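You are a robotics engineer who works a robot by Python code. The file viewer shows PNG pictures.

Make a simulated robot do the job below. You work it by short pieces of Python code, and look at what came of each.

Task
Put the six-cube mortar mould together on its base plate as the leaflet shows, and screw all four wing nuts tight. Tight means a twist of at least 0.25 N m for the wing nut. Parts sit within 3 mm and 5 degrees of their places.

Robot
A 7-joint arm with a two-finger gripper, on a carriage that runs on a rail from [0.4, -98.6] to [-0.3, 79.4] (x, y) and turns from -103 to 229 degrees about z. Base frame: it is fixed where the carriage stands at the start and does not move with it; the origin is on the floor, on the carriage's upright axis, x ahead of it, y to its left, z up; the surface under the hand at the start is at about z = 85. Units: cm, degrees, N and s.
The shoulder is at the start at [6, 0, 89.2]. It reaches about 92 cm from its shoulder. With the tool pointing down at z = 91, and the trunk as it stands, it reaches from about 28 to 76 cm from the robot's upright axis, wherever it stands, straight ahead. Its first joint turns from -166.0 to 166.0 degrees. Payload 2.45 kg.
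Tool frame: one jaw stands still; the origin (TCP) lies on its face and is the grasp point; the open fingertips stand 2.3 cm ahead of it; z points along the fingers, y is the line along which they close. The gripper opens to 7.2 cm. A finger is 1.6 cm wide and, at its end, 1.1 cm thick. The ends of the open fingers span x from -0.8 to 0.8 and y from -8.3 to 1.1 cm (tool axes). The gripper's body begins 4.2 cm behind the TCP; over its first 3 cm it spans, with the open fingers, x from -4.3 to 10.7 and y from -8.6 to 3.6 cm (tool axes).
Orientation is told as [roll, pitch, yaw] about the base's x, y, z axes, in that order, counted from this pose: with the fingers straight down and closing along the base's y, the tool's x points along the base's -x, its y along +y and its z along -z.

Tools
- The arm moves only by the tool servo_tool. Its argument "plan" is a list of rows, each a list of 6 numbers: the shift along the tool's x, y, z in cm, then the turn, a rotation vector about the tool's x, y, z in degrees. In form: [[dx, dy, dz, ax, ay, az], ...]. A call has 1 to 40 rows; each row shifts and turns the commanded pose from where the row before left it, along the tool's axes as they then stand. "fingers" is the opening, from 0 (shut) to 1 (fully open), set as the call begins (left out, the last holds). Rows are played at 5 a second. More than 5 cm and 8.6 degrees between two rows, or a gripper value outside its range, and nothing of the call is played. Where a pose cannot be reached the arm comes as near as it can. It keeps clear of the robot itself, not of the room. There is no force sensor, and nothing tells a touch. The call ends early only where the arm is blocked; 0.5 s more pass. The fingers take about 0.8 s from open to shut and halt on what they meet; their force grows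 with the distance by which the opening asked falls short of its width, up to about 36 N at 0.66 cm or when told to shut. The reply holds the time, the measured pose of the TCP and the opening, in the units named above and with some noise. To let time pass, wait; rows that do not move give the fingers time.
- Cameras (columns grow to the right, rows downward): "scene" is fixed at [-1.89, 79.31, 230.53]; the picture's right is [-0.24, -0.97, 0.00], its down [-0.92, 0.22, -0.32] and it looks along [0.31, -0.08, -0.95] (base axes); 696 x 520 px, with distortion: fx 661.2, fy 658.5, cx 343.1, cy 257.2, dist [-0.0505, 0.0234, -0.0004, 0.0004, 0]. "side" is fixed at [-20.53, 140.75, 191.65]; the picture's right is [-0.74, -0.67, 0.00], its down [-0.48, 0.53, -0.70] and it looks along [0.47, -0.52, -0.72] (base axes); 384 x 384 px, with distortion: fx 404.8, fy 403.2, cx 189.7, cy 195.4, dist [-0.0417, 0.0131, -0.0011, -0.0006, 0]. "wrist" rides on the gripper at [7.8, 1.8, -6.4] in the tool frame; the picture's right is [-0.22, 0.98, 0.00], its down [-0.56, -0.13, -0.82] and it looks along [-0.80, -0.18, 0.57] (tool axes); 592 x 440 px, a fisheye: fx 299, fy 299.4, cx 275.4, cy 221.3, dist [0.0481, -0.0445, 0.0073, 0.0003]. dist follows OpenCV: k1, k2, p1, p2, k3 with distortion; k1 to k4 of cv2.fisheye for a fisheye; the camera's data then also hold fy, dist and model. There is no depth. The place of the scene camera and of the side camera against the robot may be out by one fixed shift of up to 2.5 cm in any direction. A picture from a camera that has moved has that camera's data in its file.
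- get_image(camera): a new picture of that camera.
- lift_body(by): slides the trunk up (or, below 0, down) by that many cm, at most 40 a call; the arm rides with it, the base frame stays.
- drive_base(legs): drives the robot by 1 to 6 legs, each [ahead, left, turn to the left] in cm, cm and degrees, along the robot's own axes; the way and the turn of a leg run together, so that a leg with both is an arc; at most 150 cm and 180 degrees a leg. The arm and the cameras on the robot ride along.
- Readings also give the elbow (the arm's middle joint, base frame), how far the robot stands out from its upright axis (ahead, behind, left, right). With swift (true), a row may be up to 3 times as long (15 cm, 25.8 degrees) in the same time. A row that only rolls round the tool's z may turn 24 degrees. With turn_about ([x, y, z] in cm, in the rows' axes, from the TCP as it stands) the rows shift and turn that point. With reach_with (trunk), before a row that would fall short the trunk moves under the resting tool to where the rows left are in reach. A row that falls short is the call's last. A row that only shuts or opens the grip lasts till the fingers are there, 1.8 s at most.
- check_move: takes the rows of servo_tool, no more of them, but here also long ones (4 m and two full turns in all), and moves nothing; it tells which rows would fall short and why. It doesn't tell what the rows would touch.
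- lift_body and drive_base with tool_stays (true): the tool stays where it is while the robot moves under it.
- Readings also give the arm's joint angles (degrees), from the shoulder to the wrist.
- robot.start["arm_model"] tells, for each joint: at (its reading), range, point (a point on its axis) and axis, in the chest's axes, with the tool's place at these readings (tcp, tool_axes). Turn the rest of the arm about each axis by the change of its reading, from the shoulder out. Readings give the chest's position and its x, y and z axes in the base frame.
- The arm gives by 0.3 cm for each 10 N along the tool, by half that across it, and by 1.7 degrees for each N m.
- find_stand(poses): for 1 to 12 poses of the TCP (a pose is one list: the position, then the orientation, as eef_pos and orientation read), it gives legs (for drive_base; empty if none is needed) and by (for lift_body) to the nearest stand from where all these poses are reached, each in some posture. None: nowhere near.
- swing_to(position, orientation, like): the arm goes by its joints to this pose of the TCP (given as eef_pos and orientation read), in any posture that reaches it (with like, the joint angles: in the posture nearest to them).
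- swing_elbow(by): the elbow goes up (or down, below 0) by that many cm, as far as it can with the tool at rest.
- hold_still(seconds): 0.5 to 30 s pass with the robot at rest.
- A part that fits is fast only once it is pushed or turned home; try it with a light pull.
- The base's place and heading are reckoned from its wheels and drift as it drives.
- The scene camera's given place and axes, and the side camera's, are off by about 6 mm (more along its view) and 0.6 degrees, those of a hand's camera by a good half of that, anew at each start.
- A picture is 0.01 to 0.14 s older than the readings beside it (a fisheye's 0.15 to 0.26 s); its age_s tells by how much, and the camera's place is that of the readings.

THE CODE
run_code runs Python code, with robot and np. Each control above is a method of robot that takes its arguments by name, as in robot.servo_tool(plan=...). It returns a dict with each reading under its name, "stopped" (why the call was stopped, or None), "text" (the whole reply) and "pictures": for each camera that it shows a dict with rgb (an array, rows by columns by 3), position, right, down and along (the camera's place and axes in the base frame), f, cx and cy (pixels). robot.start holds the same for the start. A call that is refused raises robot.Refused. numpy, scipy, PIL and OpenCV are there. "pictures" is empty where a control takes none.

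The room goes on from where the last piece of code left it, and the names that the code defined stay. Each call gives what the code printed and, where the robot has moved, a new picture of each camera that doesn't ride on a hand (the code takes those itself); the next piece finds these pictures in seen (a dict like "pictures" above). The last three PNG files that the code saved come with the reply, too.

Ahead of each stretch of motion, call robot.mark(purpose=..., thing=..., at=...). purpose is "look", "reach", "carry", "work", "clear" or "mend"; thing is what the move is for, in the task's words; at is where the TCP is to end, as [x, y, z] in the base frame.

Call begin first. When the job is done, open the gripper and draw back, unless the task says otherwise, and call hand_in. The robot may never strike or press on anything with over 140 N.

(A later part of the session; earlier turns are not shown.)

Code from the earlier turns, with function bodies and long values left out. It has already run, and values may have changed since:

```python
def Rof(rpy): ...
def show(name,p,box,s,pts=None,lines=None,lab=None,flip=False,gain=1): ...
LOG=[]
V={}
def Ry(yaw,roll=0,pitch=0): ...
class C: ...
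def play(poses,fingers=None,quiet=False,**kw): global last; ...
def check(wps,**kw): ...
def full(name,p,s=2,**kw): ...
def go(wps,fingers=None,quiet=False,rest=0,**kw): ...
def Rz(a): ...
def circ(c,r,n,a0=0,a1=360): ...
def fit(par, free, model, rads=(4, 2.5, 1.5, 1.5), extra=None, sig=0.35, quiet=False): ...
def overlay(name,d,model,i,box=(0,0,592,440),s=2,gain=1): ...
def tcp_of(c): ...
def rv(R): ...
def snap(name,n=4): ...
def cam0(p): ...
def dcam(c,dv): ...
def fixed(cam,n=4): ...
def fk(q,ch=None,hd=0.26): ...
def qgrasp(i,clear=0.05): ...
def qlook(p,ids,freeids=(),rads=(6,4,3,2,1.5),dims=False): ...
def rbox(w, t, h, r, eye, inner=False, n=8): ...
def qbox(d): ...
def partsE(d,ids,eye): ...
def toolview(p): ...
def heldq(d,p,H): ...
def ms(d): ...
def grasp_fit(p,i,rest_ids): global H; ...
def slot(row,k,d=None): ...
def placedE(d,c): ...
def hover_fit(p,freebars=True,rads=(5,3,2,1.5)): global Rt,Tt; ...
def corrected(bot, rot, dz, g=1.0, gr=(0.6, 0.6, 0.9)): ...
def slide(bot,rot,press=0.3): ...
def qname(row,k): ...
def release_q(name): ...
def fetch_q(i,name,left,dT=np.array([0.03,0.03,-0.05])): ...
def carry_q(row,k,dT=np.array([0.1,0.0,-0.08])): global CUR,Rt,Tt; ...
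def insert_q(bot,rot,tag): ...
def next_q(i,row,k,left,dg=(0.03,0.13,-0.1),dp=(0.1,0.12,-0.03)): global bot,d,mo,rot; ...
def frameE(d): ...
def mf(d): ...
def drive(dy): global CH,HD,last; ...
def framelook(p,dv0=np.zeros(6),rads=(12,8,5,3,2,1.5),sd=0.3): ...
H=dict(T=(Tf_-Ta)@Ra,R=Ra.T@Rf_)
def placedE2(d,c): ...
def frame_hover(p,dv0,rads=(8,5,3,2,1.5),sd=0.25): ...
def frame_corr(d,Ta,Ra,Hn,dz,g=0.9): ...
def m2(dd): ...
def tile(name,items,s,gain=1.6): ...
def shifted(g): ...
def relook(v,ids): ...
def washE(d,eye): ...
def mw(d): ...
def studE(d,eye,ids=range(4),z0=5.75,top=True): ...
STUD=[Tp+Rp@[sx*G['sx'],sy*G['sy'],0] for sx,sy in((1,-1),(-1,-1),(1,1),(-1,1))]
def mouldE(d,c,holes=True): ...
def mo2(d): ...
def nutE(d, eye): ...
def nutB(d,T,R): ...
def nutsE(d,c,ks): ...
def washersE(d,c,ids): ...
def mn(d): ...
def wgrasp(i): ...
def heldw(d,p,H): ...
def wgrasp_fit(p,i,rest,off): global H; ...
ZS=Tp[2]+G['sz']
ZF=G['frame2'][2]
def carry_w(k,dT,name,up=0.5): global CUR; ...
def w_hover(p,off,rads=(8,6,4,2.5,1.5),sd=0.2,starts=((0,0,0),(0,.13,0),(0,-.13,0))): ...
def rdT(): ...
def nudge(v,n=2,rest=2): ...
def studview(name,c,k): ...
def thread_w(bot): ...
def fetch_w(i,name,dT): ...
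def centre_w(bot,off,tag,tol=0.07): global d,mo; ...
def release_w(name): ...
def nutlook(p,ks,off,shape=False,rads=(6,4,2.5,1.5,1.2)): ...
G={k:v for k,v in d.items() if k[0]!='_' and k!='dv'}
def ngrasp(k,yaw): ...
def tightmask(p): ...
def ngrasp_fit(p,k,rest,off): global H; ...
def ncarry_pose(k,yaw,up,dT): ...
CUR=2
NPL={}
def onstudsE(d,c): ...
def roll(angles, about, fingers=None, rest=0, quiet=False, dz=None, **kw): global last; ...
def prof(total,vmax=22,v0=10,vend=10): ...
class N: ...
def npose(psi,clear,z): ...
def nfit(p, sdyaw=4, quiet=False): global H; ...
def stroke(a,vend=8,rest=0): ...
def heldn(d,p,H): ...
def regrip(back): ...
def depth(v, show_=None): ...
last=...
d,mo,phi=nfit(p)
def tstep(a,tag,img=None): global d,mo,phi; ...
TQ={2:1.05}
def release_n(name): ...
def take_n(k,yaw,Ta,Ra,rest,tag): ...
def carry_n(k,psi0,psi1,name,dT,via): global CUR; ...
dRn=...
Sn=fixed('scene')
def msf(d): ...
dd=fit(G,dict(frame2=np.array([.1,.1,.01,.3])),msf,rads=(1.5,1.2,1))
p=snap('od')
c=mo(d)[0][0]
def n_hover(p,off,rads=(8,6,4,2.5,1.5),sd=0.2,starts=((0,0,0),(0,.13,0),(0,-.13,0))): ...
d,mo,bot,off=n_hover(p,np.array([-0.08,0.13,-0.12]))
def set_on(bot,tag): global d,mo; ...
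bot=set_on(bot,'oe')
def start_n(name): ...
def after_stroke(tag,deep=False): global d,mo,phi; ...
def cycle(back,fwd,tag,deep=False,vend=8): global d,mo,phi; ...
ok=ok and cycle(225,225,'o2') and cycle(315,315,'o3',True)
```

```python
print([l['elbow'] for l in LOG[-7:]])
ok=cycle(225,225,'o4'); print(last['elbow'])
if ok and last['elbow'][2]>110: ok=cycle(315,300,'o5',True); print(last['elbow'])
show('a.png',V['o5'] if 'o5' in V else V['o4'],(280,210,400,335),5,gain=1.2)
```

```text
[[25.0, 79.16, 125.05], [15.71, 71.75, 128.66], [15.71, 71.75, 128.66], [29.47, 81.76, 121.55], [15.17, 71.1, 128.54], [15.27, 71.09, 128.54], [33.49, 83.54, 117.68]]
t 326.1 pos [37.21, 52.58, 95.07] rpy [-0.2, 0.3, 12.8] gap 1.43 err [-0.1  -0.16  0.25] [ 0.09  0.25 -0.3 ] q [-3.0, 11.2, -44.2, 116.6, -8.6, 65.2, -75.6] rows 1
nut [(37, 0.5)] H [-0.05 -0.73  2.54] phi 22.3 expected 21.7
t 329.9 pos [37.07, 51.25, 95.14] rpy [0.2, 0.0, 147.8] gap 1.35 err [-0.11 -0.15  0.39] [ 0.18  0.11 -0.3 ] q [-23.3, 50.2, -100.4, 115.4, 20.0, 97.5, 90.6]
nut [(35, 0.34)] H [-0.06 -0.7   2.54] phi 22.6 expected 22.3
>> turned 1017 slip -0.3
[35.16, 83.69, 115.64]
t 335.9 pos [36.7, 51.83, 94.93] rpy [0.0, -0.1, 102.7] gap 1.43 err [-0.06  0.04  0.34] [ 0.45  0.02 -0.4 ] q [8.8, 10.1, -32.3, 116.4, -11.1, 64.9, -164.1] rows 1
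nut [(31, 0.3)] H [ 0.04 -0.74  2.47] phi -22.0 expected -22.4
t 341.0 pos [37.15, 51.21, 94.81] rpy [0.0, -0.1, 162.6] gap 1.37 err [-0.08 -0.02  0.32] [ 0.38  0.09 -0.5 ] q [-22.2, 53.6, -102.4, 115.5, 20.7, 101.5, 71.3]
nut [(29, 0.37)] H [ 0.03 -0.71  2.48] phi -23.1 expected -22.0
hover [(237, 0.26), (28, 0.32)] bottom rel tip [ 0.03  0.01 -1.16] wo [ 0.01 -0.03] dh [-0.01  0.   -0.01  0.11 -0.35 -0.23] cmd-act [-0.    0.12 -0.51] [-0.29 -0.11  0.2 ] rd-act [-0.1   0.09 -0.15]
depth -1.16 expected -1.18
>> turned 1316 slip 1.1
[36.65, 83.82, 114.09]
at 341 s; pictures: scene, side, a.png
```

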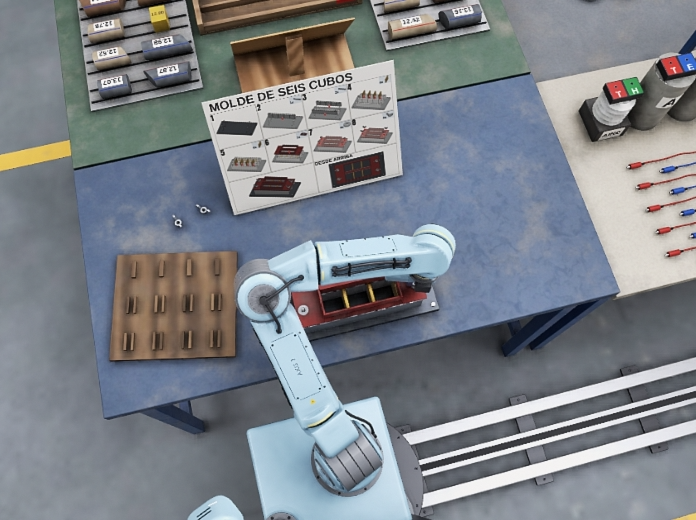

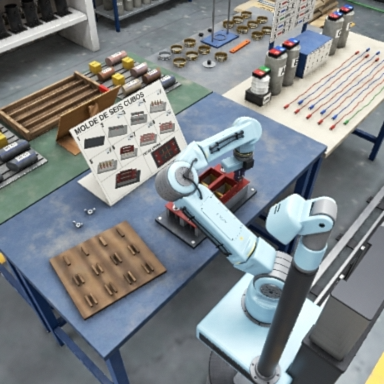

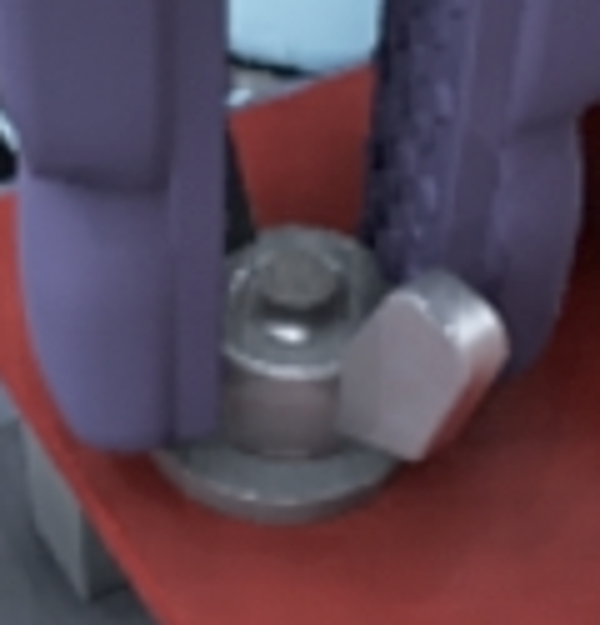

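```python
def tighten(tag,first):
    lag=0
    for k,a in enumerate(first+[10]*8):
        if last['joint angles'][6]+a>166: print('out of range'); return False
        l1,slip=tstep(a,tag+str(k),'a.png'); l2=rv(fk(last['joint angles'],CH,HD)[1]@C.R.T)[2]; lag=(l1+l2)/2
        if lag-BASE>0.9 or last['finger_gap']>1.56: return lag-BASE
    return False
def lagnow(l): return (rv(Rof(l['orientation'])@l['cR'].T)[2]+rv(fk(l['joint angles'],CH,HD)[1]@l['cR'].T)[2])/2
ok=cycle(180,112,'o6',True); print([round(lagnow(l),2) for l in LOG[-16:] if 'cR' in l])
BASE=-0.05
if ok: res=tighten('ot',[32,14]); print(res)
```

```text
t 346.1 pos [37.48, 52.54, 94.71] rpy [-0.2, -0.2, -16.9] gap 1.37 err [-0.29 -0.16  0.34] [ 0.1  -0.13  0.  ] q [-11.5, 14.2, -55.0, 116.6, -3.8, 65.2, -50.7] rows 1
nut [(29, 0.4)] H [-0.07 -0.73  2.36] phi -23.1 expected -23.1
t 348.4 pos [37.96, 51.47, 94.84] rpy [-0.1, -0.3, -128.9] gap 1.37 err [-0.28 -0.11  0.5 ] [ 0.18  0.27 -0.  ] q [-24.5, 35.4, -86.5, 114.6, 15.2, 80.6, 29.1]
nut [(26, 0.21)] H [-0.07 -0.72  2.36] phi -23.3 expected -23.1
hover [(108, 0.23), (25, 0.18)] bottom rel tip [-0.02  0.03 -1.22] wo [-0.01 -0.  ] dh [-0.    0.   -0.    0.05 -0.25 -0.14] cmd-act [ 0.21  0.16 -0.47] [-0.07 -0.31 -0.41] rd-act [-0.04  0.05 -0.01]
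depth -1.22 expected -1.22
>> turned 1428 slip 0.3
[np.float64(-0.02), np.float64(-0.06), np.float64(-0.11), np.float64(-0.14), np.float64(-0.25), np.float64(-0.15), np.float64(-0.62), np.float64(-0.39), np.float64(-0.31), np.float64(-0.33), np.float64(-0.43), np.float64(-0.36), np.float64(-0.53), np.float64(0.05), np.float64(0.02), np.float64(0.01)]
nut [(27, 0.23)] H [-0.11 -0.72  2.32] phi -27.6 expected -23.3
>> psi -161 turned 1456 nut moved 27.7 of 32 yaw lag 0.5 by joints 0.56 gap 1.37 err [-0.17 -0.08  0.27] j7 48.1
nut [(28, 0.32)] H [-0.08 -0.73  2.33] phi -32.2 expected -27.6
>> psi -175 turned 1465 nut moved 9.4 of 14 yaw lag 0.8 by joints 0.74 gap 1.47 err [-0.26 -0.01  0.45] j7 56.8
nut [(26, 0.32)] H [-0.06 -0.74  2.34] phi -35.0 expected -32.2
>> psi -185 turned 1472 nut moved 7.2 of 10 yaw lag 1.1 by joints 1.08 gap 1.48 err [-0.2  -0.07  0.45] j7 63.0
1.1397586248981633
at 352 s; pictures: scene, side, a.png
```

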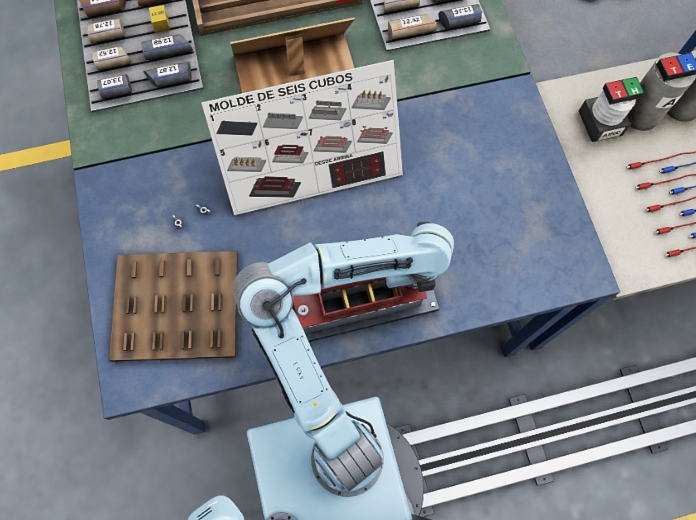

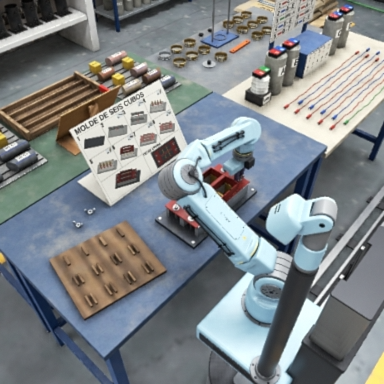

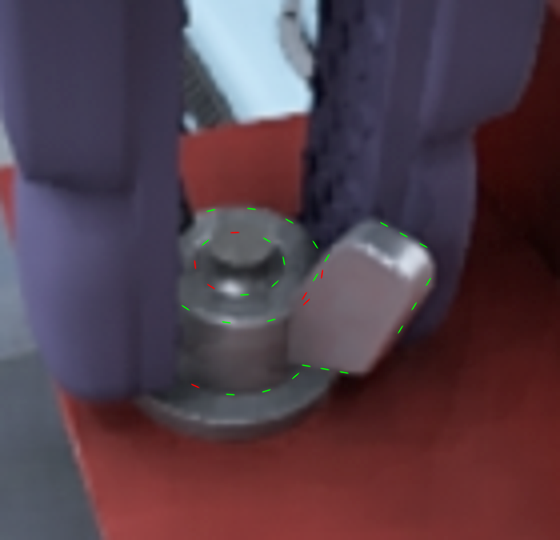

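```python
NPL[1]=N.theta; TQ[1]=1.14
yaw=G['n2'][2]+22.5-180; Tg,Rg=ngrasp('n2',yaw); dT=np.array([-0.05,0.4,-0.08])
hov=Tg+dT+Rg[:,1]*0.35+[0,0,2.8]; print(yaw,hov)
wps=[(np.r_[C.T[:2],99.8],C.R),(np.array([52,76,99.8]),dRn@Ry(-138)),(np.array([66.5,93.5,96.5]),dRn@Rg),(hov+[0,0,2.5],dRn@Rg),(hov,dRn@Rg)]
check(wps)
ps=release_n('second wing nut'); play(ps,fingers=0.38)
e=np.array(last['eef_pos'])-C.T; print(e, rdT()-C.T, rv(Rof(last['orientation'])@C.R.T), rv(fk(last['joint angles'],CH,HD)[1]@C.R.T))
```

```text
-107.01299812189913 [69.93 94.54 90.32]
every row is in reach
t 353.1 pos [37.62, 50.94, 96.7] rpy [0.2, 0.0, 178.0] gap 2.7 err [-0.04  0.08  0.36] [ 0.15  0.01 -0.1 ] q [-23.3, 47.8, -99.9, 112.4, 17.3, 98.4, 62.8] rows 4
[-0.04  0.08  0.36] [-0.06  0.07  0.43] [ 0.15  0.01 -0.1 ] [ 0.2   0.08 -0.05]
at 353 s; pictures: scene, side
```

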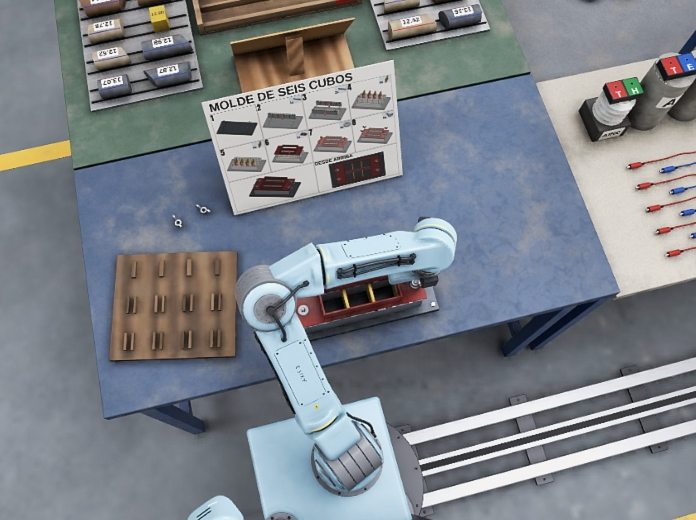

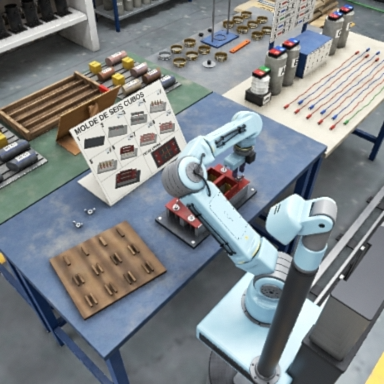

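```python
C.T=C.T+[0,0.05,0.36]
robot.mark(purpose='reach',thing='third wing nut',at=(Tg+dT).tolist())
wps[0]=(np.r_[C.T[:2]+[0.5,1.0],99.9],C.R)
go(wps,blend=1.5,vend=0.5,rest=2,w=8.4)
print(last['elbow'])
p=snap('n2h'); d,mo,Ta,Ra=nutlook(p,['n1','n2'],np.array([-0.05,0.22,-0.03]))
overlay('a.png',d,mo,0,(150,120,450,440),3,gain=1.2); full('b.png',p)
```

```text
t 357.0 pos [69.85, 94.47, 90.6] rpy [-0.1, 0.0, -107.2] gap 2.7 err [-0.08 -0.07  0.28] [ 0.38  0.1  -0.29] q [-37.3, 66.3, -73.1, 47.6, 22.9, 115.8, 61.4] rows 19
[37.73, 95.08, 104.24]
[(79, 0.18)] tcp [69.91 94.2  90.63] [  -0.02   -0.04 -107.01] cmd-act [ 0.02  0.34 -0.32] [-0.31 -0.03  0.1 ] rd-act [-0.05  0.25 -0.05]
at 357 s; pictures: scene, side, a.png, b.png
```

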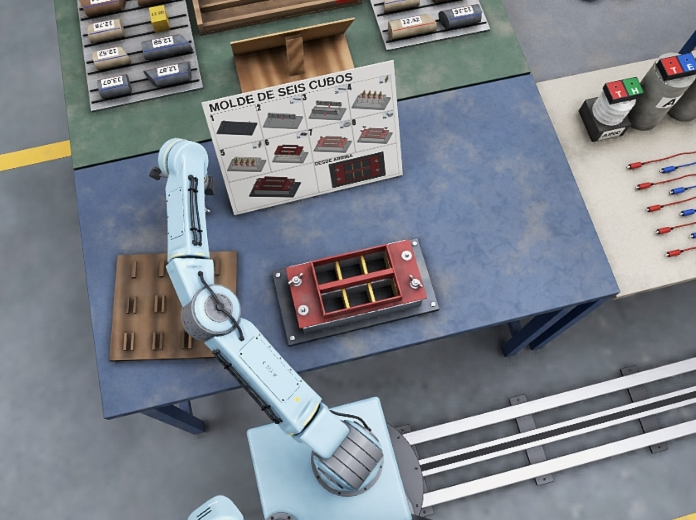

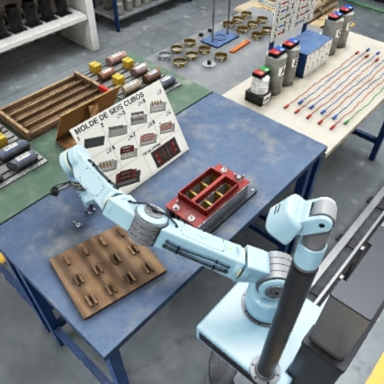

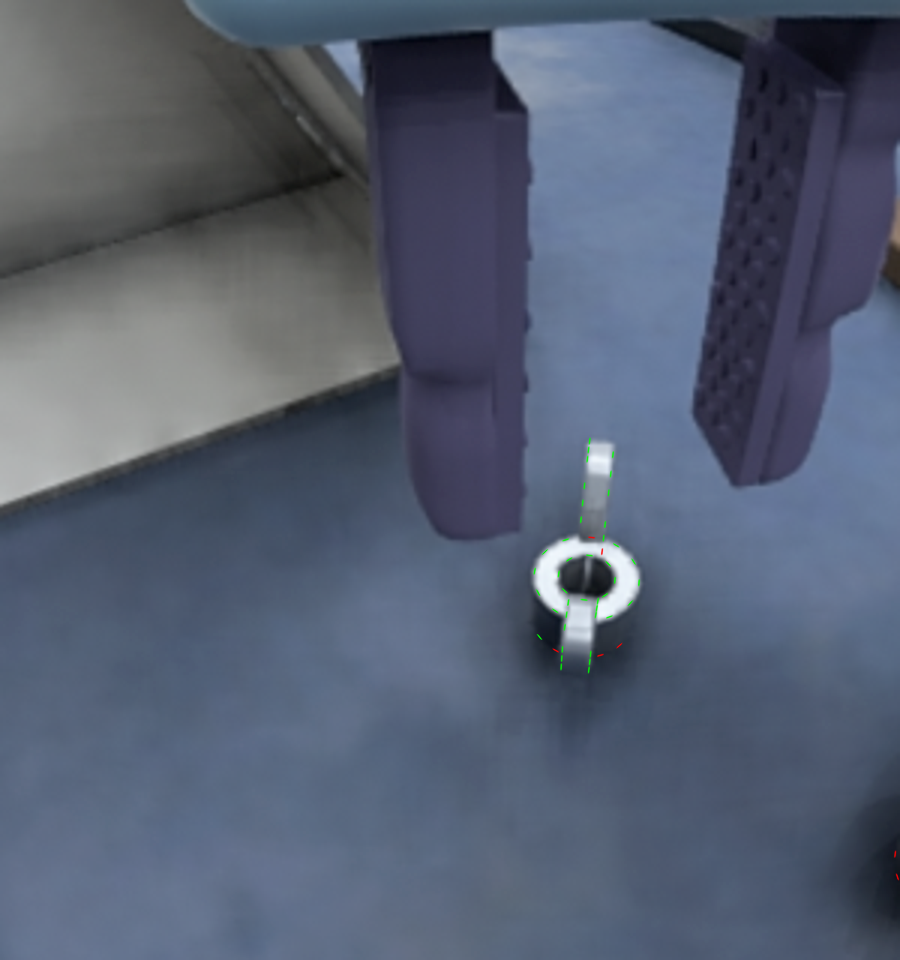

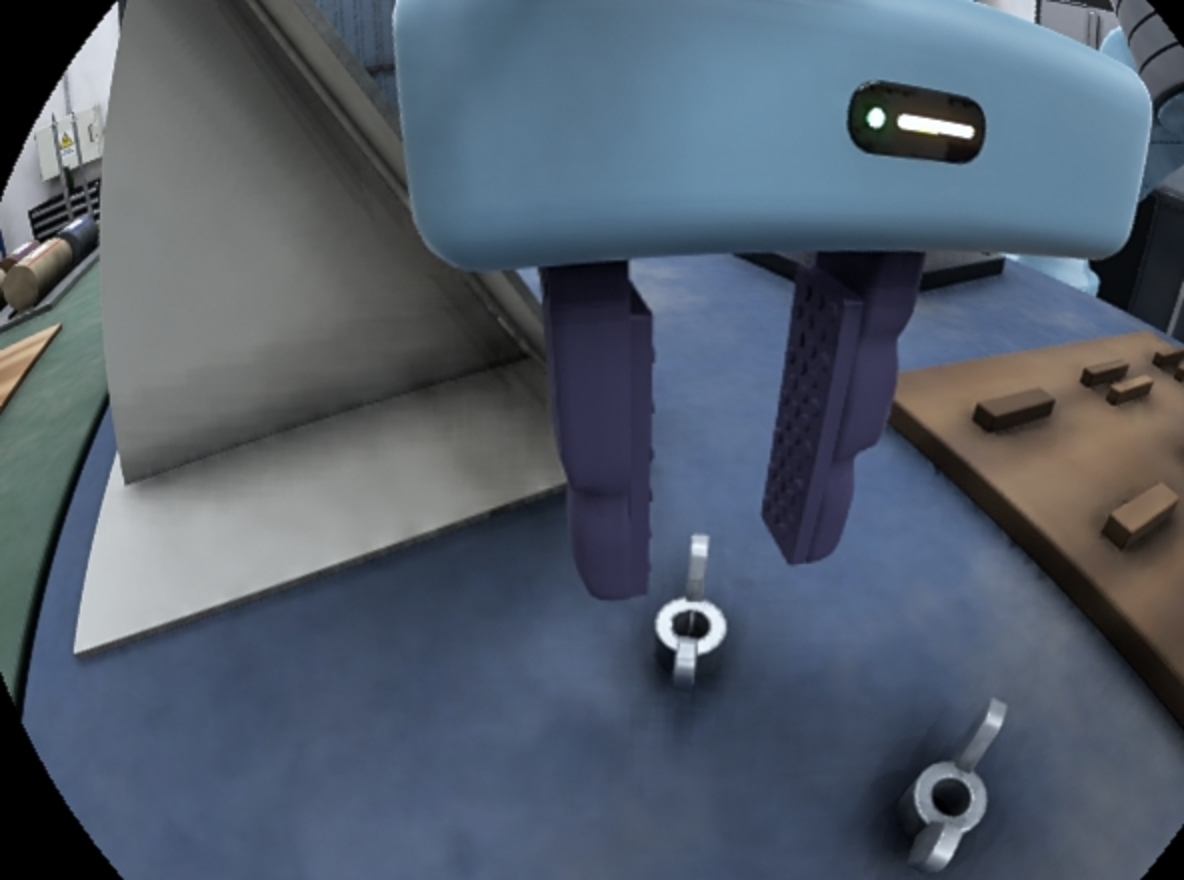

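```python
take_n('n2',yaw,Ta,Ra,['n1'],'n2g')
```

```text
t 358.1 pos [69.7, 94.51, 87.52] rpy [-0.1, 0.0, -107.2] gap 2.7 err [ 0.03 -0.07  0.24] [ 0.22  0.11 -0.25] q [-39.4, 67.7, -72.8, 52.8, 26.3, 110.5, 61.8] rows 3
t 359.0 pos [69.69, 94.52, 87.51] rpy [-0.1, 0.0, -107.2] gap 1.37 err [ 0.02 -0.06  0.23] [ 0.22  0.11 -0.25] q [-39.4, 67.7, -72.8, 52.9, 26.3, 110.5, 61.8] rows 2
grasp [(40, 0.44), (37, 0.38)] H [-0.02 -0.72  2.29] [ 0.05 -0.39 -0.13] cmd-act [ 0.08  0.3  -0.31] rd-act [ 0.04  0.21 -0.08]
phi 22.428433298358755
at 359 s; pictures: scene, side, b.png
```

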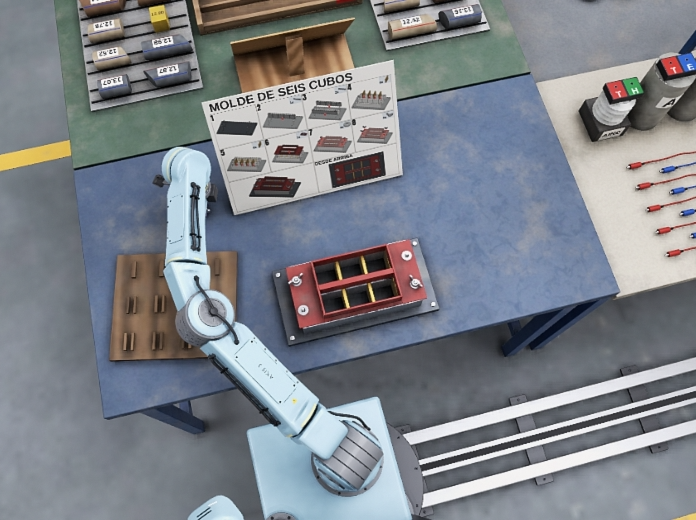

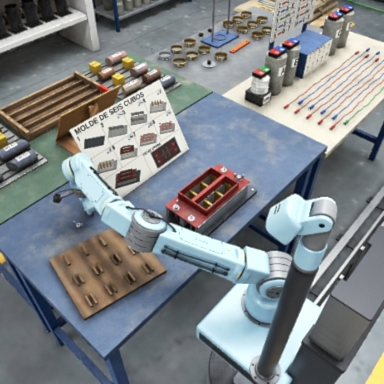

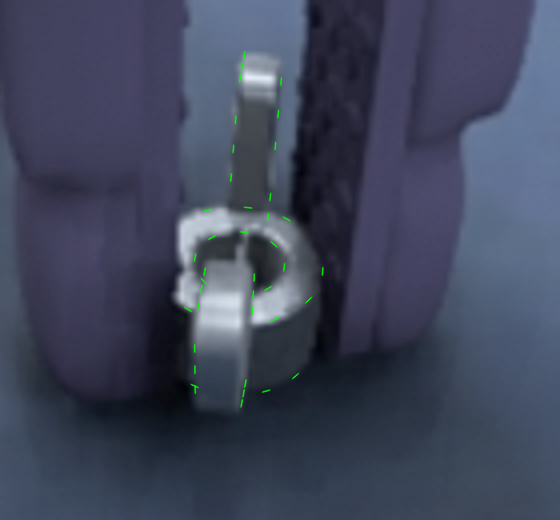

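```python
for L in LOG[-36:]:
    print(L['time'],L['eef_pos'],L['orientation'][2],L['joint angles'],L['elbow'],L.get("joints allow a turn about the tool's z of"))
```

```text
274.9 [44.57, 77.71, 94.81] -41.2 [-32.6, 10.8, -33.0, 116.1, -10.7, 64.4, 20.8] [15.97, 79.17, 128.11] [270.0, -200.0]
276.4 [44.73, 77.34, 94.82] -73.9 [-35.8, 11.7, -37.7, 115.6, -9.1, 65.1, 50.8] [16.22, 79.71, 128.39] [240.0, -230.0]
277.5 [44.83, 77.21, 94.81] -86.5 [-37.5, 12.0, -39.8, 115.7, -8.8, 64.9, 62.8] [16.09, 79.92, 128.37] [230.0, -240.0]
278.2 [44.83, 77.16, 94.81] -90.0 [-37.9, 12.0, -40.4, 115.8, -8.4, 64.8, 66.1] [16.36, 79.94, 128.22] [230.0, -250.0]
278.9 [44.72, 77.09, 94.77] -94.0 [-38.4, 12.1, -41.1, 115.7, -8.3, 64.8, 69.8] [16.15, 80.06, 128.48] [220.0, -250.0]
279.8 [44.77, 77.05, 94.75] -101.8 [-39.4, 12.3, -42.4, 115.8, -8.0, 64.9, 76.9] [16.34, 80.12, 128.34] [210.0, -260.0]
281.1 [45.28, 77.02, 96.69] -99.6 [-39.1, 11.4, -42.0, 112.9, -10.4, 69.0, 74.7] [15.52, 79.76, 128.18] [220.0, -250.0]
283.9 [53.85, 73.83, 90.32] -166.2 [-35.1, 32.7, -52.9, 103.0, 10.7, 70.1, 118.3] [26.65, 86.49, 122.08] [140.0, -350.0]
284.9 [53.9, 74.36, 87.75] -166.2 [-34.6, 34.8, -51.5, 105.0, 14.6, 66.1, 118.0] [27.71, 87.02, 121.29] [140.0, -360.0]
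285.8 [53.89, 74.36, 87.75] -166.7 [-34.7, 34.9, -51.7, 105.0, 14.7, 66.2, 118.3] [27.71, 87.02, 121.29] [140.0, -360.0]
292.1 [36.83, 52.28, 96.26] 39.7 [14.4, 8.2, -24.6, 115.5, -14.1, 66.7, -98.2] [14.3, 71.27, 128.6] [360.0, -70.0]
293.0 [36.86, 52.44, 95.85] 40.2 [14.4, 8.3, -24.5, 115.9, -13.8, 66.1, -98.4] [14.25, 71.03, 128.74] [360.0, -70.0]
294.9 [36.88, 52.46, 95.16] 40.2 [14.6, 8.8, -24.4, 116.8, -12.9, 64.3, -98.3] [14.45, 70.86, 128.86] [360.0, -80.0]
299.2 [37.07, 51.32, 95.1] 148.0 [-23.4, 27.9, -80.8, 115.3, 10.0, 75.0, 120.4] [25.0, 79.16, 125.05] [150.0, -330.0]
303.5 [37.09, 52.56, 95.08] 13.0 [6.6, 9.8, -33.0, 116.6, -11.3, 64.9, -72.8] [15.71, 71.75, 128.66] [360.0, -100.0]
304.3 [37.13, 52.71, 95.11] 13.0 [6.7, 9.9, -33.0, 116.6, -11.3, 64.9, -72.8] [15.71, 71.75, 128.66] [360.0, -100.0]
308.5 [37.13, 51.32, 95.09] 148.0 [-25.0, 36.8, -89.9, 115.2, 15.6, 82.7, 108.5] [29.47, 81.76, 121.55] [140.0, -330.0]
314.6 [36.64, 51.78, 95.12] 102.9 [11.7, 9.7, -29.1, 116.3, -12.0, 65.0, -163.4] [15.17, 71.1, 128.54] [360.0, -10.0]
315.4 [36.72, 51.78, 95.08] 102.9 [11.6, 9.7, -29.0, 116.3, -12.0, 65.0, -163.4] [15.27, 71.09, 128.54] [360.0, -10.0]
320.7 [37.07, 51.41, 95.07] 147.5 [-24.2, 45.8, -97.2, 115.6, 19.4, 92.1, 96.6] [33.49, 83.54, 117.68] [150.0, -320.0]
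325.4 [37.16, 52.68, 95.09] 12.7 [-3.1, 11.1, -44.2, 116.7, -8.7, 65.4, -75.5] [16.52, 72.67, 128.69] [360.0, -100.0]
326.1 [37.21, 52.58, 95.07] 12.8 [-3.0, 11.2, -44.2, 116.6, -8.6, 65.2, -75.6] [16.35, 72.73, 128.48] [360.0, -100.0]
329.9 [37.07, 51.25, 95.14] 147.8 [-23.3, 50.2, -100.4, 115.4, 20.0, 97.5, 90.6] [35.16, 83.69, 115.64] [150.0, -320.0]
335.2 [36.65, 51.87, 94.94] 102.6 [8.4, 9.9, -32.4, 116.6, -11.5, 64.4, -163.3] [15.69, 71.39, 128.56] [360.0, -10.0]
335.9 [36.7, 51.83, 94.93] 102.7 [8.8, 10.1, -32.3, 116.4, -11.1, 64.9, -164.1] [15.68, 71.23, 128.2] [360.0, -10.0]
341.0 [37.15, 51.21, 94.81] 162.6 [-22.2, 53.6, -102.4, 115.5, 20.7, 101.5, 71.3] [36.65, 83.82, 114.09] [160.0, -310.0]
345.3 [37.6, 52.76, 94.73] -16.9 [-11.6, 14.1, -54.9, 116.6, -3.8, 65.3, -50.6] [18.08, 74.23, 127.98] [340.0, -130.0]
346.1 [37.48, 52.54, 94.71] -16.9 [-11.5, 14.2, -55.0, 116.6, -3.8, 65.2, -50.7] [18.08, 74.23, 127.98] [340.0, -130.0]
348.4 [37.96, 51.47, 94.84] -128.9 [-24.5, 35.4, -86.5, 114.6, 15.2, 80.6, 29.1] [28.6, 81.32, 122.34] [230.0, -240.0]
349.9 [37.76, 51.23, 94.61] -160.4 [-24.2, 44.3, -94.6, 114.8, 19.2, 89.6, 48.1] [32.92, 83.23, 118.27] [190.0, -270.0]
351.0 [37.51, 51.24, 94.79] -174.1 [-23.5, 47.8, -97.5, 115.0, 20.1, 93.7, 56.8] [34.36, 83.58, 116.66] [180.0, -290.0]
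351.9 [37.44, 51.17, 94.79] 176.2 [-23.2, 50.4, -99.6, 115.3, 20.7, 96.6, 63.0] [35.48, 83.91, 115.61] [170.0, -300.0]
353.1 [37.62, 50.94, 96.7] 178.0 [-23.3, 47.8, -99.9, 112.4, 17.3, 98.4, 62.8] [34.46, 83.23, 117.09] [170.0, -290.0]
357.0 [69.85, 94.47, 90.6] -107.2 [-37.3, 66.3, -73.1, 47.6, 22.9, 115.8, 61.4] [37.73, 95.08, 104.24] [140.0, -270.0]
358.1 [69.7, 94.51, 87.52] -107.2 [-39.4, 67.7, -72.8, 52.8, 26.3, 110.5, 61.8] [37.16, 96.54, 103.59] [150.0, -270.0]
359.0 [69.69, 94.52, 87.51] -107.2 [-39.4, 67.7, -72.8, 52.9, 26.3, 110.5, 61.8] [37.16, 96.54, 103.59] [150.0, -270.0]
at 359 s; pictures: none, as the robot has not moved
```

```python
carry_n(3,yaw,140,'third wing nut',(0.03,0.25,-0.27),[(59,91,98.0),(46,83,99.3)])
print(last['elbow'])
p=snap('n2c'); tightmask(p); d,mo,bot,off=n_hover(p,np.array([-0.08,0.15,-0.1]))
overlay('a.png',d,mo,0,(200,150,480,400),3,gain=1.2); show('b.png',p,(280,210,400,335),5,gain=1.2)
```

```text
every row is in reach
t 366.4 pos [36.92, 76.55, 96.24] rpy [0.1, 0.2, 140.0] gap 1.37 err [-0.04 -0.08  0.24] [ 0.14 -0.09 -0.1 ] q [-37.2, -2.3, -33.7, 126.9, -19.2, 64.3, -152.0] rows 36
[8.27, 74.09, 129.91]
hover [(91, 0.21), (38, 0.52)] bottom rel tip [ 0.04 -0.02  0.36] wo [ 0.01 -0.03] dh [-0.01  0.01  0.01  0.16 -0.03  0.13] cmd-act [-0.02  0.26 -0.34] [-0.24  0.01  0.  ] rd-act [-0.07  0.14 -0.08]
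at 366 s; pictures: scene, side, a.png, b.png
```

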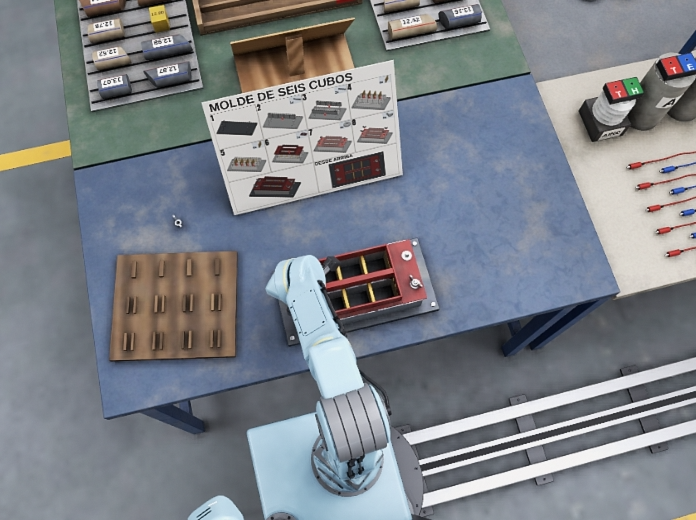

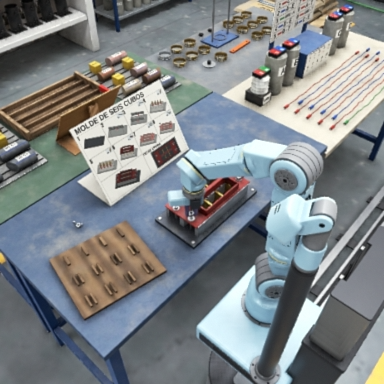

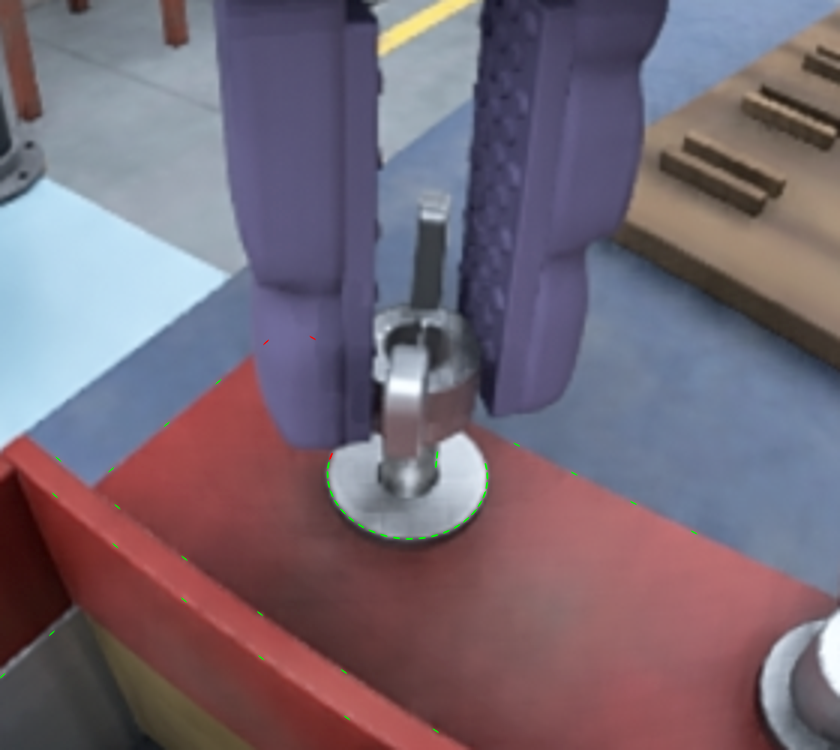

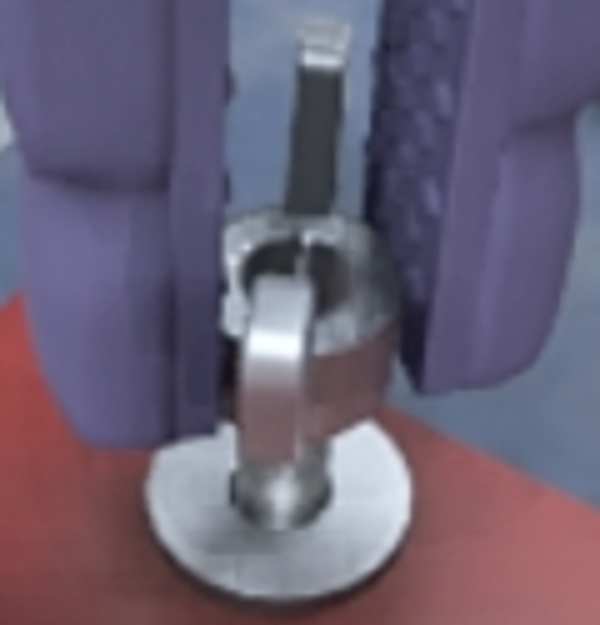

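```python
C.T=C.T+[0,0,0.2]
bot=set_on(bot,'n2s'); print(bot)
```

```text
t 368.5 pos [36.77, 76.64, 95.07] rpy [0.1, 0.1, 139.9] gap 1.37 err [-0.16 -0.    0.15] [ 0.21 -0.01 -0.2 ] q [-36.9, -1.3, -33.8, 128.2, -17.6, 61.8, -152.1] rows 10
hover [(70, 0.19), (38, 0.5)] bottom rel tip [ 0.02  0.05 -0.77] wo [ 0.04 -0.03] dh [-0.01  0.01  0.01 -0.02 -0.04 -0.1 ] cmd-act [-0.04  0.21 -0.29] [-0.35 -0.05  0.3 ] rd-act [-0.16  0.15 -0.1 ]
[ 0.02  0.05 -0.77]
at 369 s; pictures: scene, side, a.png
```

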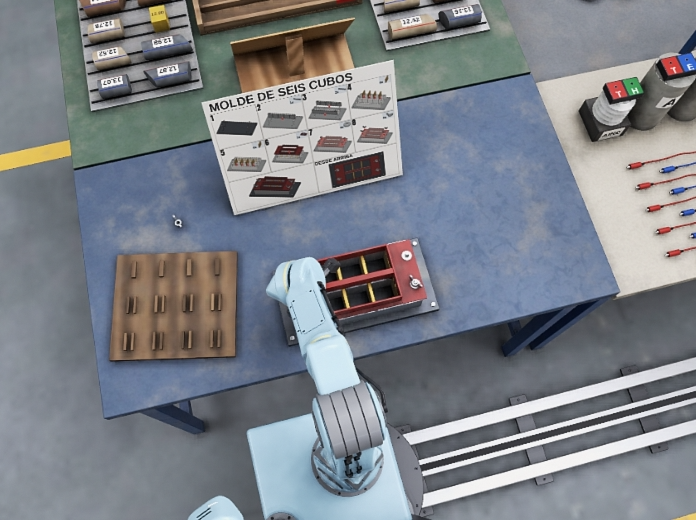

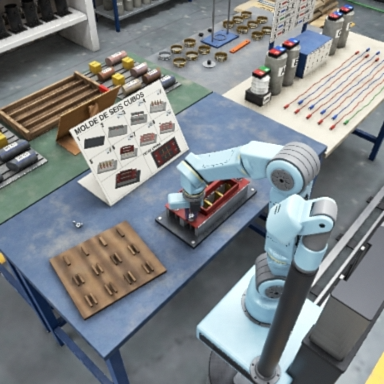

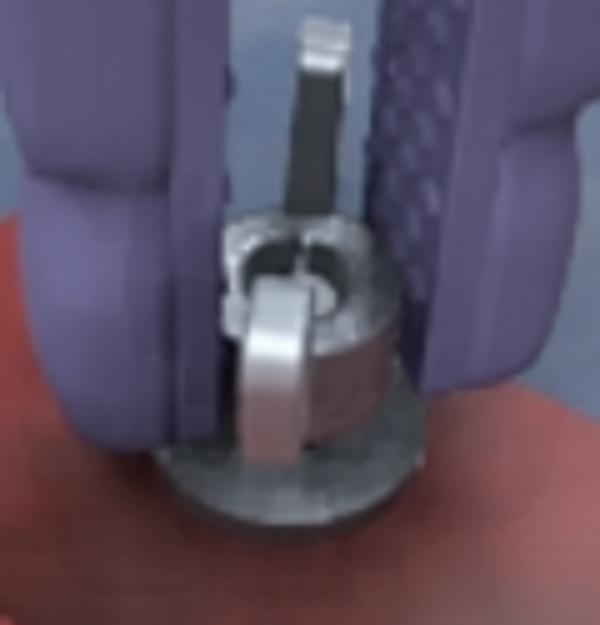

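```python
start_n('third wing nut'); print(N.theta,N.P,N.dz)
stroke(315,rest=2); ok=after_stroke('n2a',True); print(ok,last['elbow'])
overlay('a.png',d,mo,0,(280,200,420,335),5,gain=1.2)
```

```text
117.57156670164125 [37.37 77.2 ] -0.15599976566694806
t 373.8 pos [37.41, 76.48, 94.9] rpy [0.1, -0.2, -174.9] gap 1.37 err [-0.05 -0.02  0.09] [ 0.23  0.19 -0.  ] q [-28.1, -0.1, -25.8, 127.4, -16.9, 62.1, 161.2]
nut [(35, 0.48)] H [-0.02 -0.71  2.3 ] phi 22.3 expected 22.4
hover [(137, 0.22), (35, 0.41)] bottom rel tip [ 0.03  0.03 -0.85] wo [0.06 0.  ] dh [-0.    0.   -0.    0.05 -0.22  0.03] cmd-act [-0.04  0.22 -0.31] [-0.33 -0.26 -0.24] rd-act [-0.11  0.16 -0.17]
depth -0.85 expected -0.83
>> turned 315 slip 0.2
True [9.34, 74.81, 129.74]
at 374 s; pictures: scene, side, a.png
```

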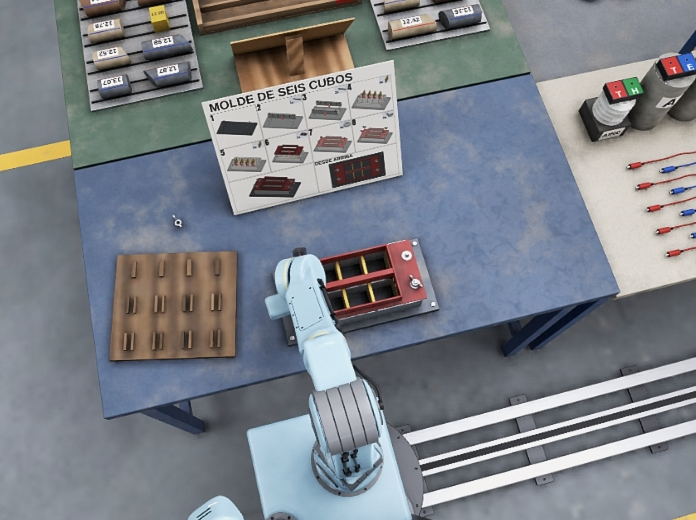

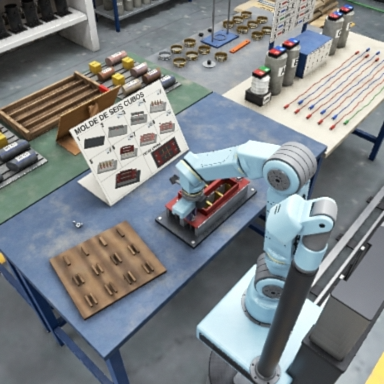

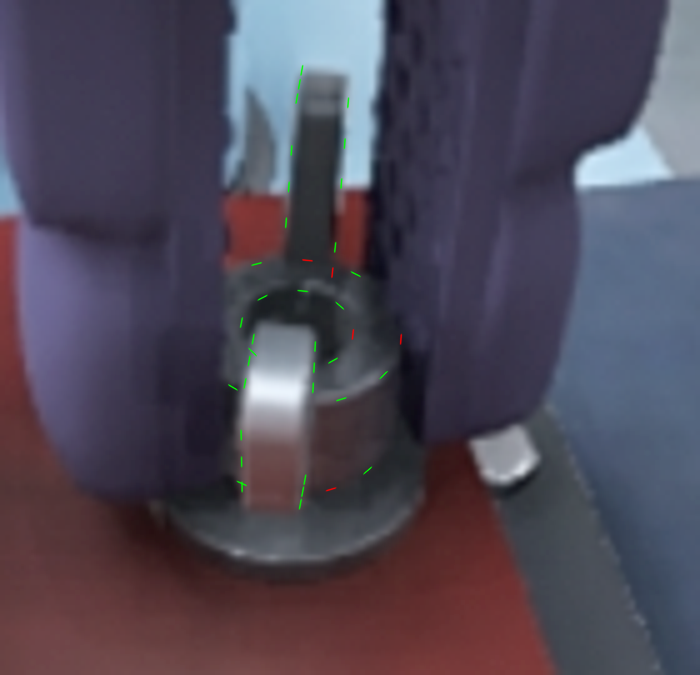

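```python
ok=cycle(315,315,'n2b')
if ok: ok=cycle(225,225,'n2d',deep=True)
print(ok,N.psi,N.turned); overlay('a.png',d,mo,0,(280,200,420,335),5,gain=1.2)
```

```text
t 379.5 pos [36.81, 76.58, 95.14] rpy [0.3, 0.2, 139.8] gap 1.4 err [-0.05 -0.01  0.13] [-0.01  0.04 -0.3 ] q [-42.1, -1.3, -38.7, 128.2, -18.2, 61.9, -151.4] rows 1
nut [(30, 0.25)] H [-0.05 -0.75  2.36] phi -23.6 expected -22.7
t 384.9 pos [37.42, 76.51, 95.0] rpy [0.4, -0.3, -174.9] gap 1.36 err [0.   0.06 0.1 ] [-0.08  0.26  0.  ] q [-31.2, -0.2, -28.6, 127.5, -17.3, 61.9, 162.0]
nut [(30, 0.32)] H [-0.05 -0.72  2.36] phi -23.6 expected -23.6
>> turned 629 slip -0.0
t 390.4 pos [36.98, 77.69, 94.96] rpy [-0.3, 0.0, 50.0] gap 1.37 err [ 0.25 -0.04  0.08] [ 0.16 -0.23 -0.1 ] q [-35.3, -1.2, -30.1, 128.3, -17.6, 61.4, -59.9] rows 1
nut [(37, 0.31)] H [ 0.14 -0.74  2.43] phi 21.9 expected 21.4
t 394.7 pos [37.27, 76.3, 94.97] rpy [0.2, -0.3, -174.9] gap 1.37 err [ 0.14 -0.11  0.16] [ 0.12  0.28 -0.  ] q [-28.5, -0.5, -25.9, 127.8, -17.3, 61.9, 161.8]
nut [(37, 0.38)] H [ 0.13 -0.7   2.44] phi 22.1 expected 21.9
hover [(136, 0.22), (37, 0.37)] bottom rel tip [ 0.02  0.02 -1.02] wo [ 0.05 -0.01] dh [-0.    0.    0.   -0.01 -0.26  0.  ] cmd-act [-0.2   0.14 -0.29] [-0.19 -0.29  0.1 ] rd-act [-0.11  0.07 -0.1 ]
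depth -1.03 expected -1.02
>> turned 855 slip -0.2
True -175 854.6566155475773
at 395 s; pictures: scene, side, a.png
```

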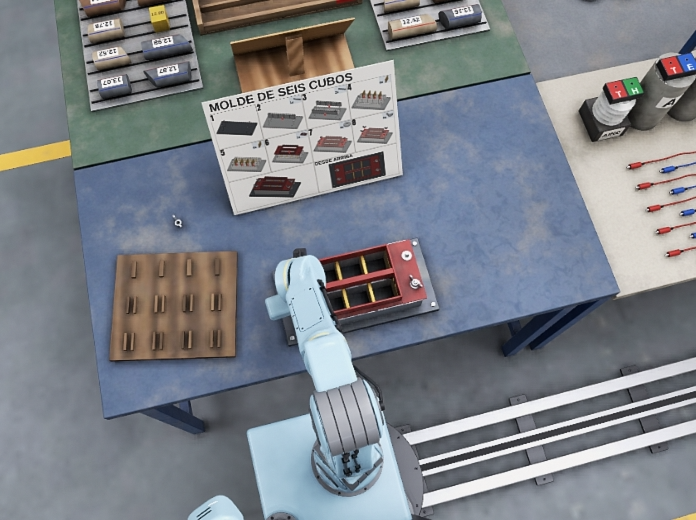

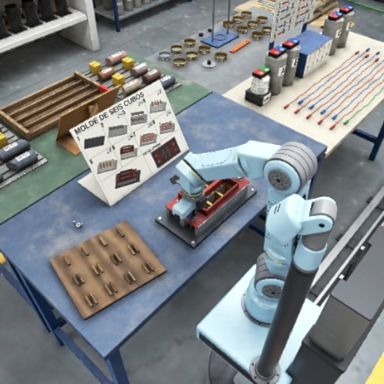

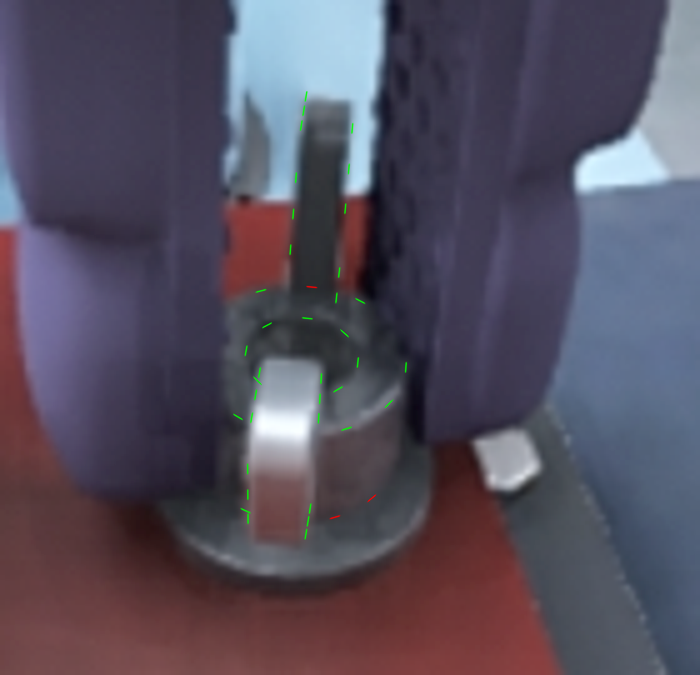

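```python
ok=cycle(315,315,'n2e')
if ok: ok=cycle(180,175,'n2f',deep=True)
print(ok,N.psi,N.turned); overlay('a.png',d,mo,0,(280,200,420,335),5,gain=1.2)
```

```text
t 401.1 pos [36.83, 76.64, 95.22] rpy [0.2, 0.3, 139.9] gap 1.43 err [0.07 0.11 0.49] [ 0.  -0.1 -0.2] q [-53.1, -1.9, -49.1, 128.4, -18.9, 61.7, -150.5] rows 1
nut [(10, 0.12)] H [-0.11 -0.74  2.37] phi -47.6 expected -22.9
odd grip
False 140 830.0010205652572
at 401 s; pictures: scene, side, a.png
```

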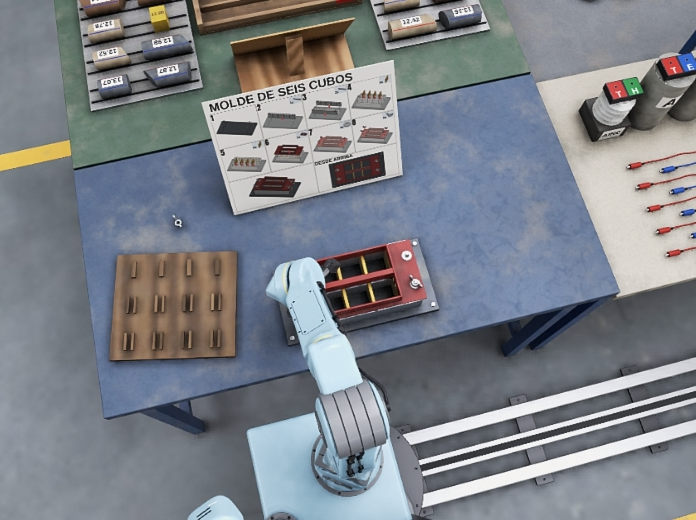

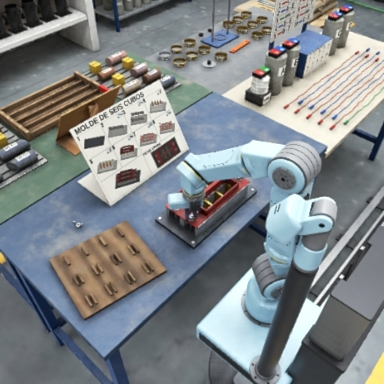

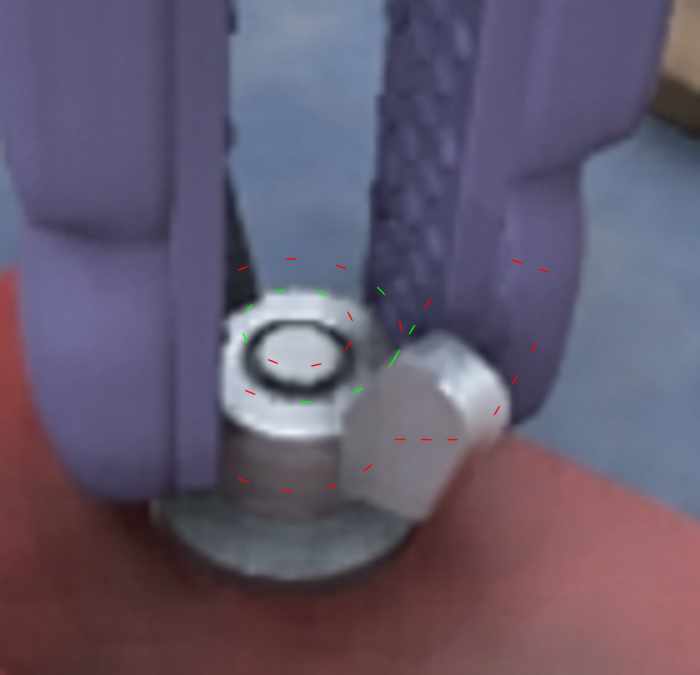

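```python
N.theta=-175-22.1; N.turned=854.66
p=snap('n2eg2'); H=dict(T=np.array([0,-0.75,2.65]),R=H['R']); 
def nfit2(p,zs=(2.3,2.5,2.7,2.9)):
    global H
    tightmask(p); R0=Ry(N.psi).T@Rz(N.psi+((N.theta-N.psi+90)%180-90)); best=None
    for z in zs:
        H=dict(T=np.array([0,-0.75,z]),R=R0)
        def mo(d): return [heldn(d,p,H)[0]]
        d=fit(dict(G,dh=np.zeros(6)),dict(dh=np.array([.1,.02,.1,.3,.3,4])),mo,rads=(5,3,2,1.5),quiet=True); sc=d['_M'][0][2].sum()/(0.4+(d['_fit'][0][1] or 9))
        _,Th,Rh=heldn(d,p,H); w=Ry(0)@Rh[:,0]; ph=-np.degrees(np.arctan2(w[1],w[0])); print(z,d['_fit'],Th,round(ph,1),round(sc,1))
        if best is None or sc>best[0]: best=(sc,d,Th,Rh,ph)
    _,d,Th,Rh,ph=best; H=dict(T=Th,R=Rh); d['dh']=np.zeros(6); N.fresh=False; return d,mo,ph
d,mo,phi=nfit2(p); overlay('a.png',d,mo,0,(280,200,420,335),5,gain=1.2)
d2,_,b,_=n_hover(p,np.array([-0.08,0.15,-0.08]),starts=((0,0,0),))
print(C.T,N.z,N.dz,N.P)
for L in LOG[-8:]: print(L['time'],L['eef_pos'],L['cT'],np.array(L['eef_pos'])-L['cT'],L['chest position'],L['trunk travel left (down, up)'])
```

```text
2.3 [(14, 0.65)] [-0.15 -0.73  2.42] -23.6 13.3
2.5 [(31, 0.3)] [ 0.   -0.73  2.62] -23.1 44.3
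2.7 [(31, 0.3)] [-0.03 -0.74  2.67] -23.3 44.3
2.9 [(31, 0.28)] [-0.07 -0.75  2.71] -23.5 45.6
hover [(69, 0.21), (30, 0.23)] bottom rel tip [-0.02  0.11 -1.15] wo [ 0.03 -0.03] dh [ 0.    0.   -0.    0.04  0.13  0.12] cmd-act [-0.16  0.08 -0.5 ] [-0.1   0.04  0.24] rd-act [-0.12  0.17 -0.03]
[36.76 76.53 94.73] 92.6581282741211 -0.24891853836278416 [37.27 77.14]
379.0 [36.79, 76.54, 95.15] [36.86 76.59 95.01] [-0.07 -0.05  0.14] [-0.3, 74.66, 89.32] [-37.5, 21.5]
379.5 [36.81, 76.58, 95.14] [36.86 76.59 95.01] [-0.05 -0.01  0.13] [-0.29, 74.66, 89.31] [-37.5, 21.5]
384.9 [37.42, 76.51, 95.0] [37.42 76.45 94.9 ] [0.   0.06 0.1 ] [-0.29, 74.65, 89.31] [-37.5, 21.5]
389.6 [36.65, 77.89, 94.98] [36.73 77.73 94.88] [-0.08  0.16  0.1 ] [-0.29, 74.67, 89.32] [-37.5, 21.5]
390.4 [36.98, 77.69, 94.96] [36.73 77.73 94.88] [ 0.25 -0.04  0.08] [-0.27, 74.66, 89.32] [-37.5, 21.5]
394.7 [37.27, 76.3, 94.97] [37.13 76.41 94.81] [ 0.14 -0.11  0.16] [-0.25, 74.67, 89.31] [-37.5, 21.5]
400.3 [36.71, 76.57, 95.01] [36.76 76.53 94.73] [-0.05  0.04  0.28] [-0.29, 74.66, 89.33] [-37.5, 21.5]
401.1 [36.83, 76.64, 95.22] [36.76 76.53 94.73] [0.07 0.11 0.49] [-0.29, 74.68, 89.33] [-37.5, 21.5]
at 401 s; pictures: a.png
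```

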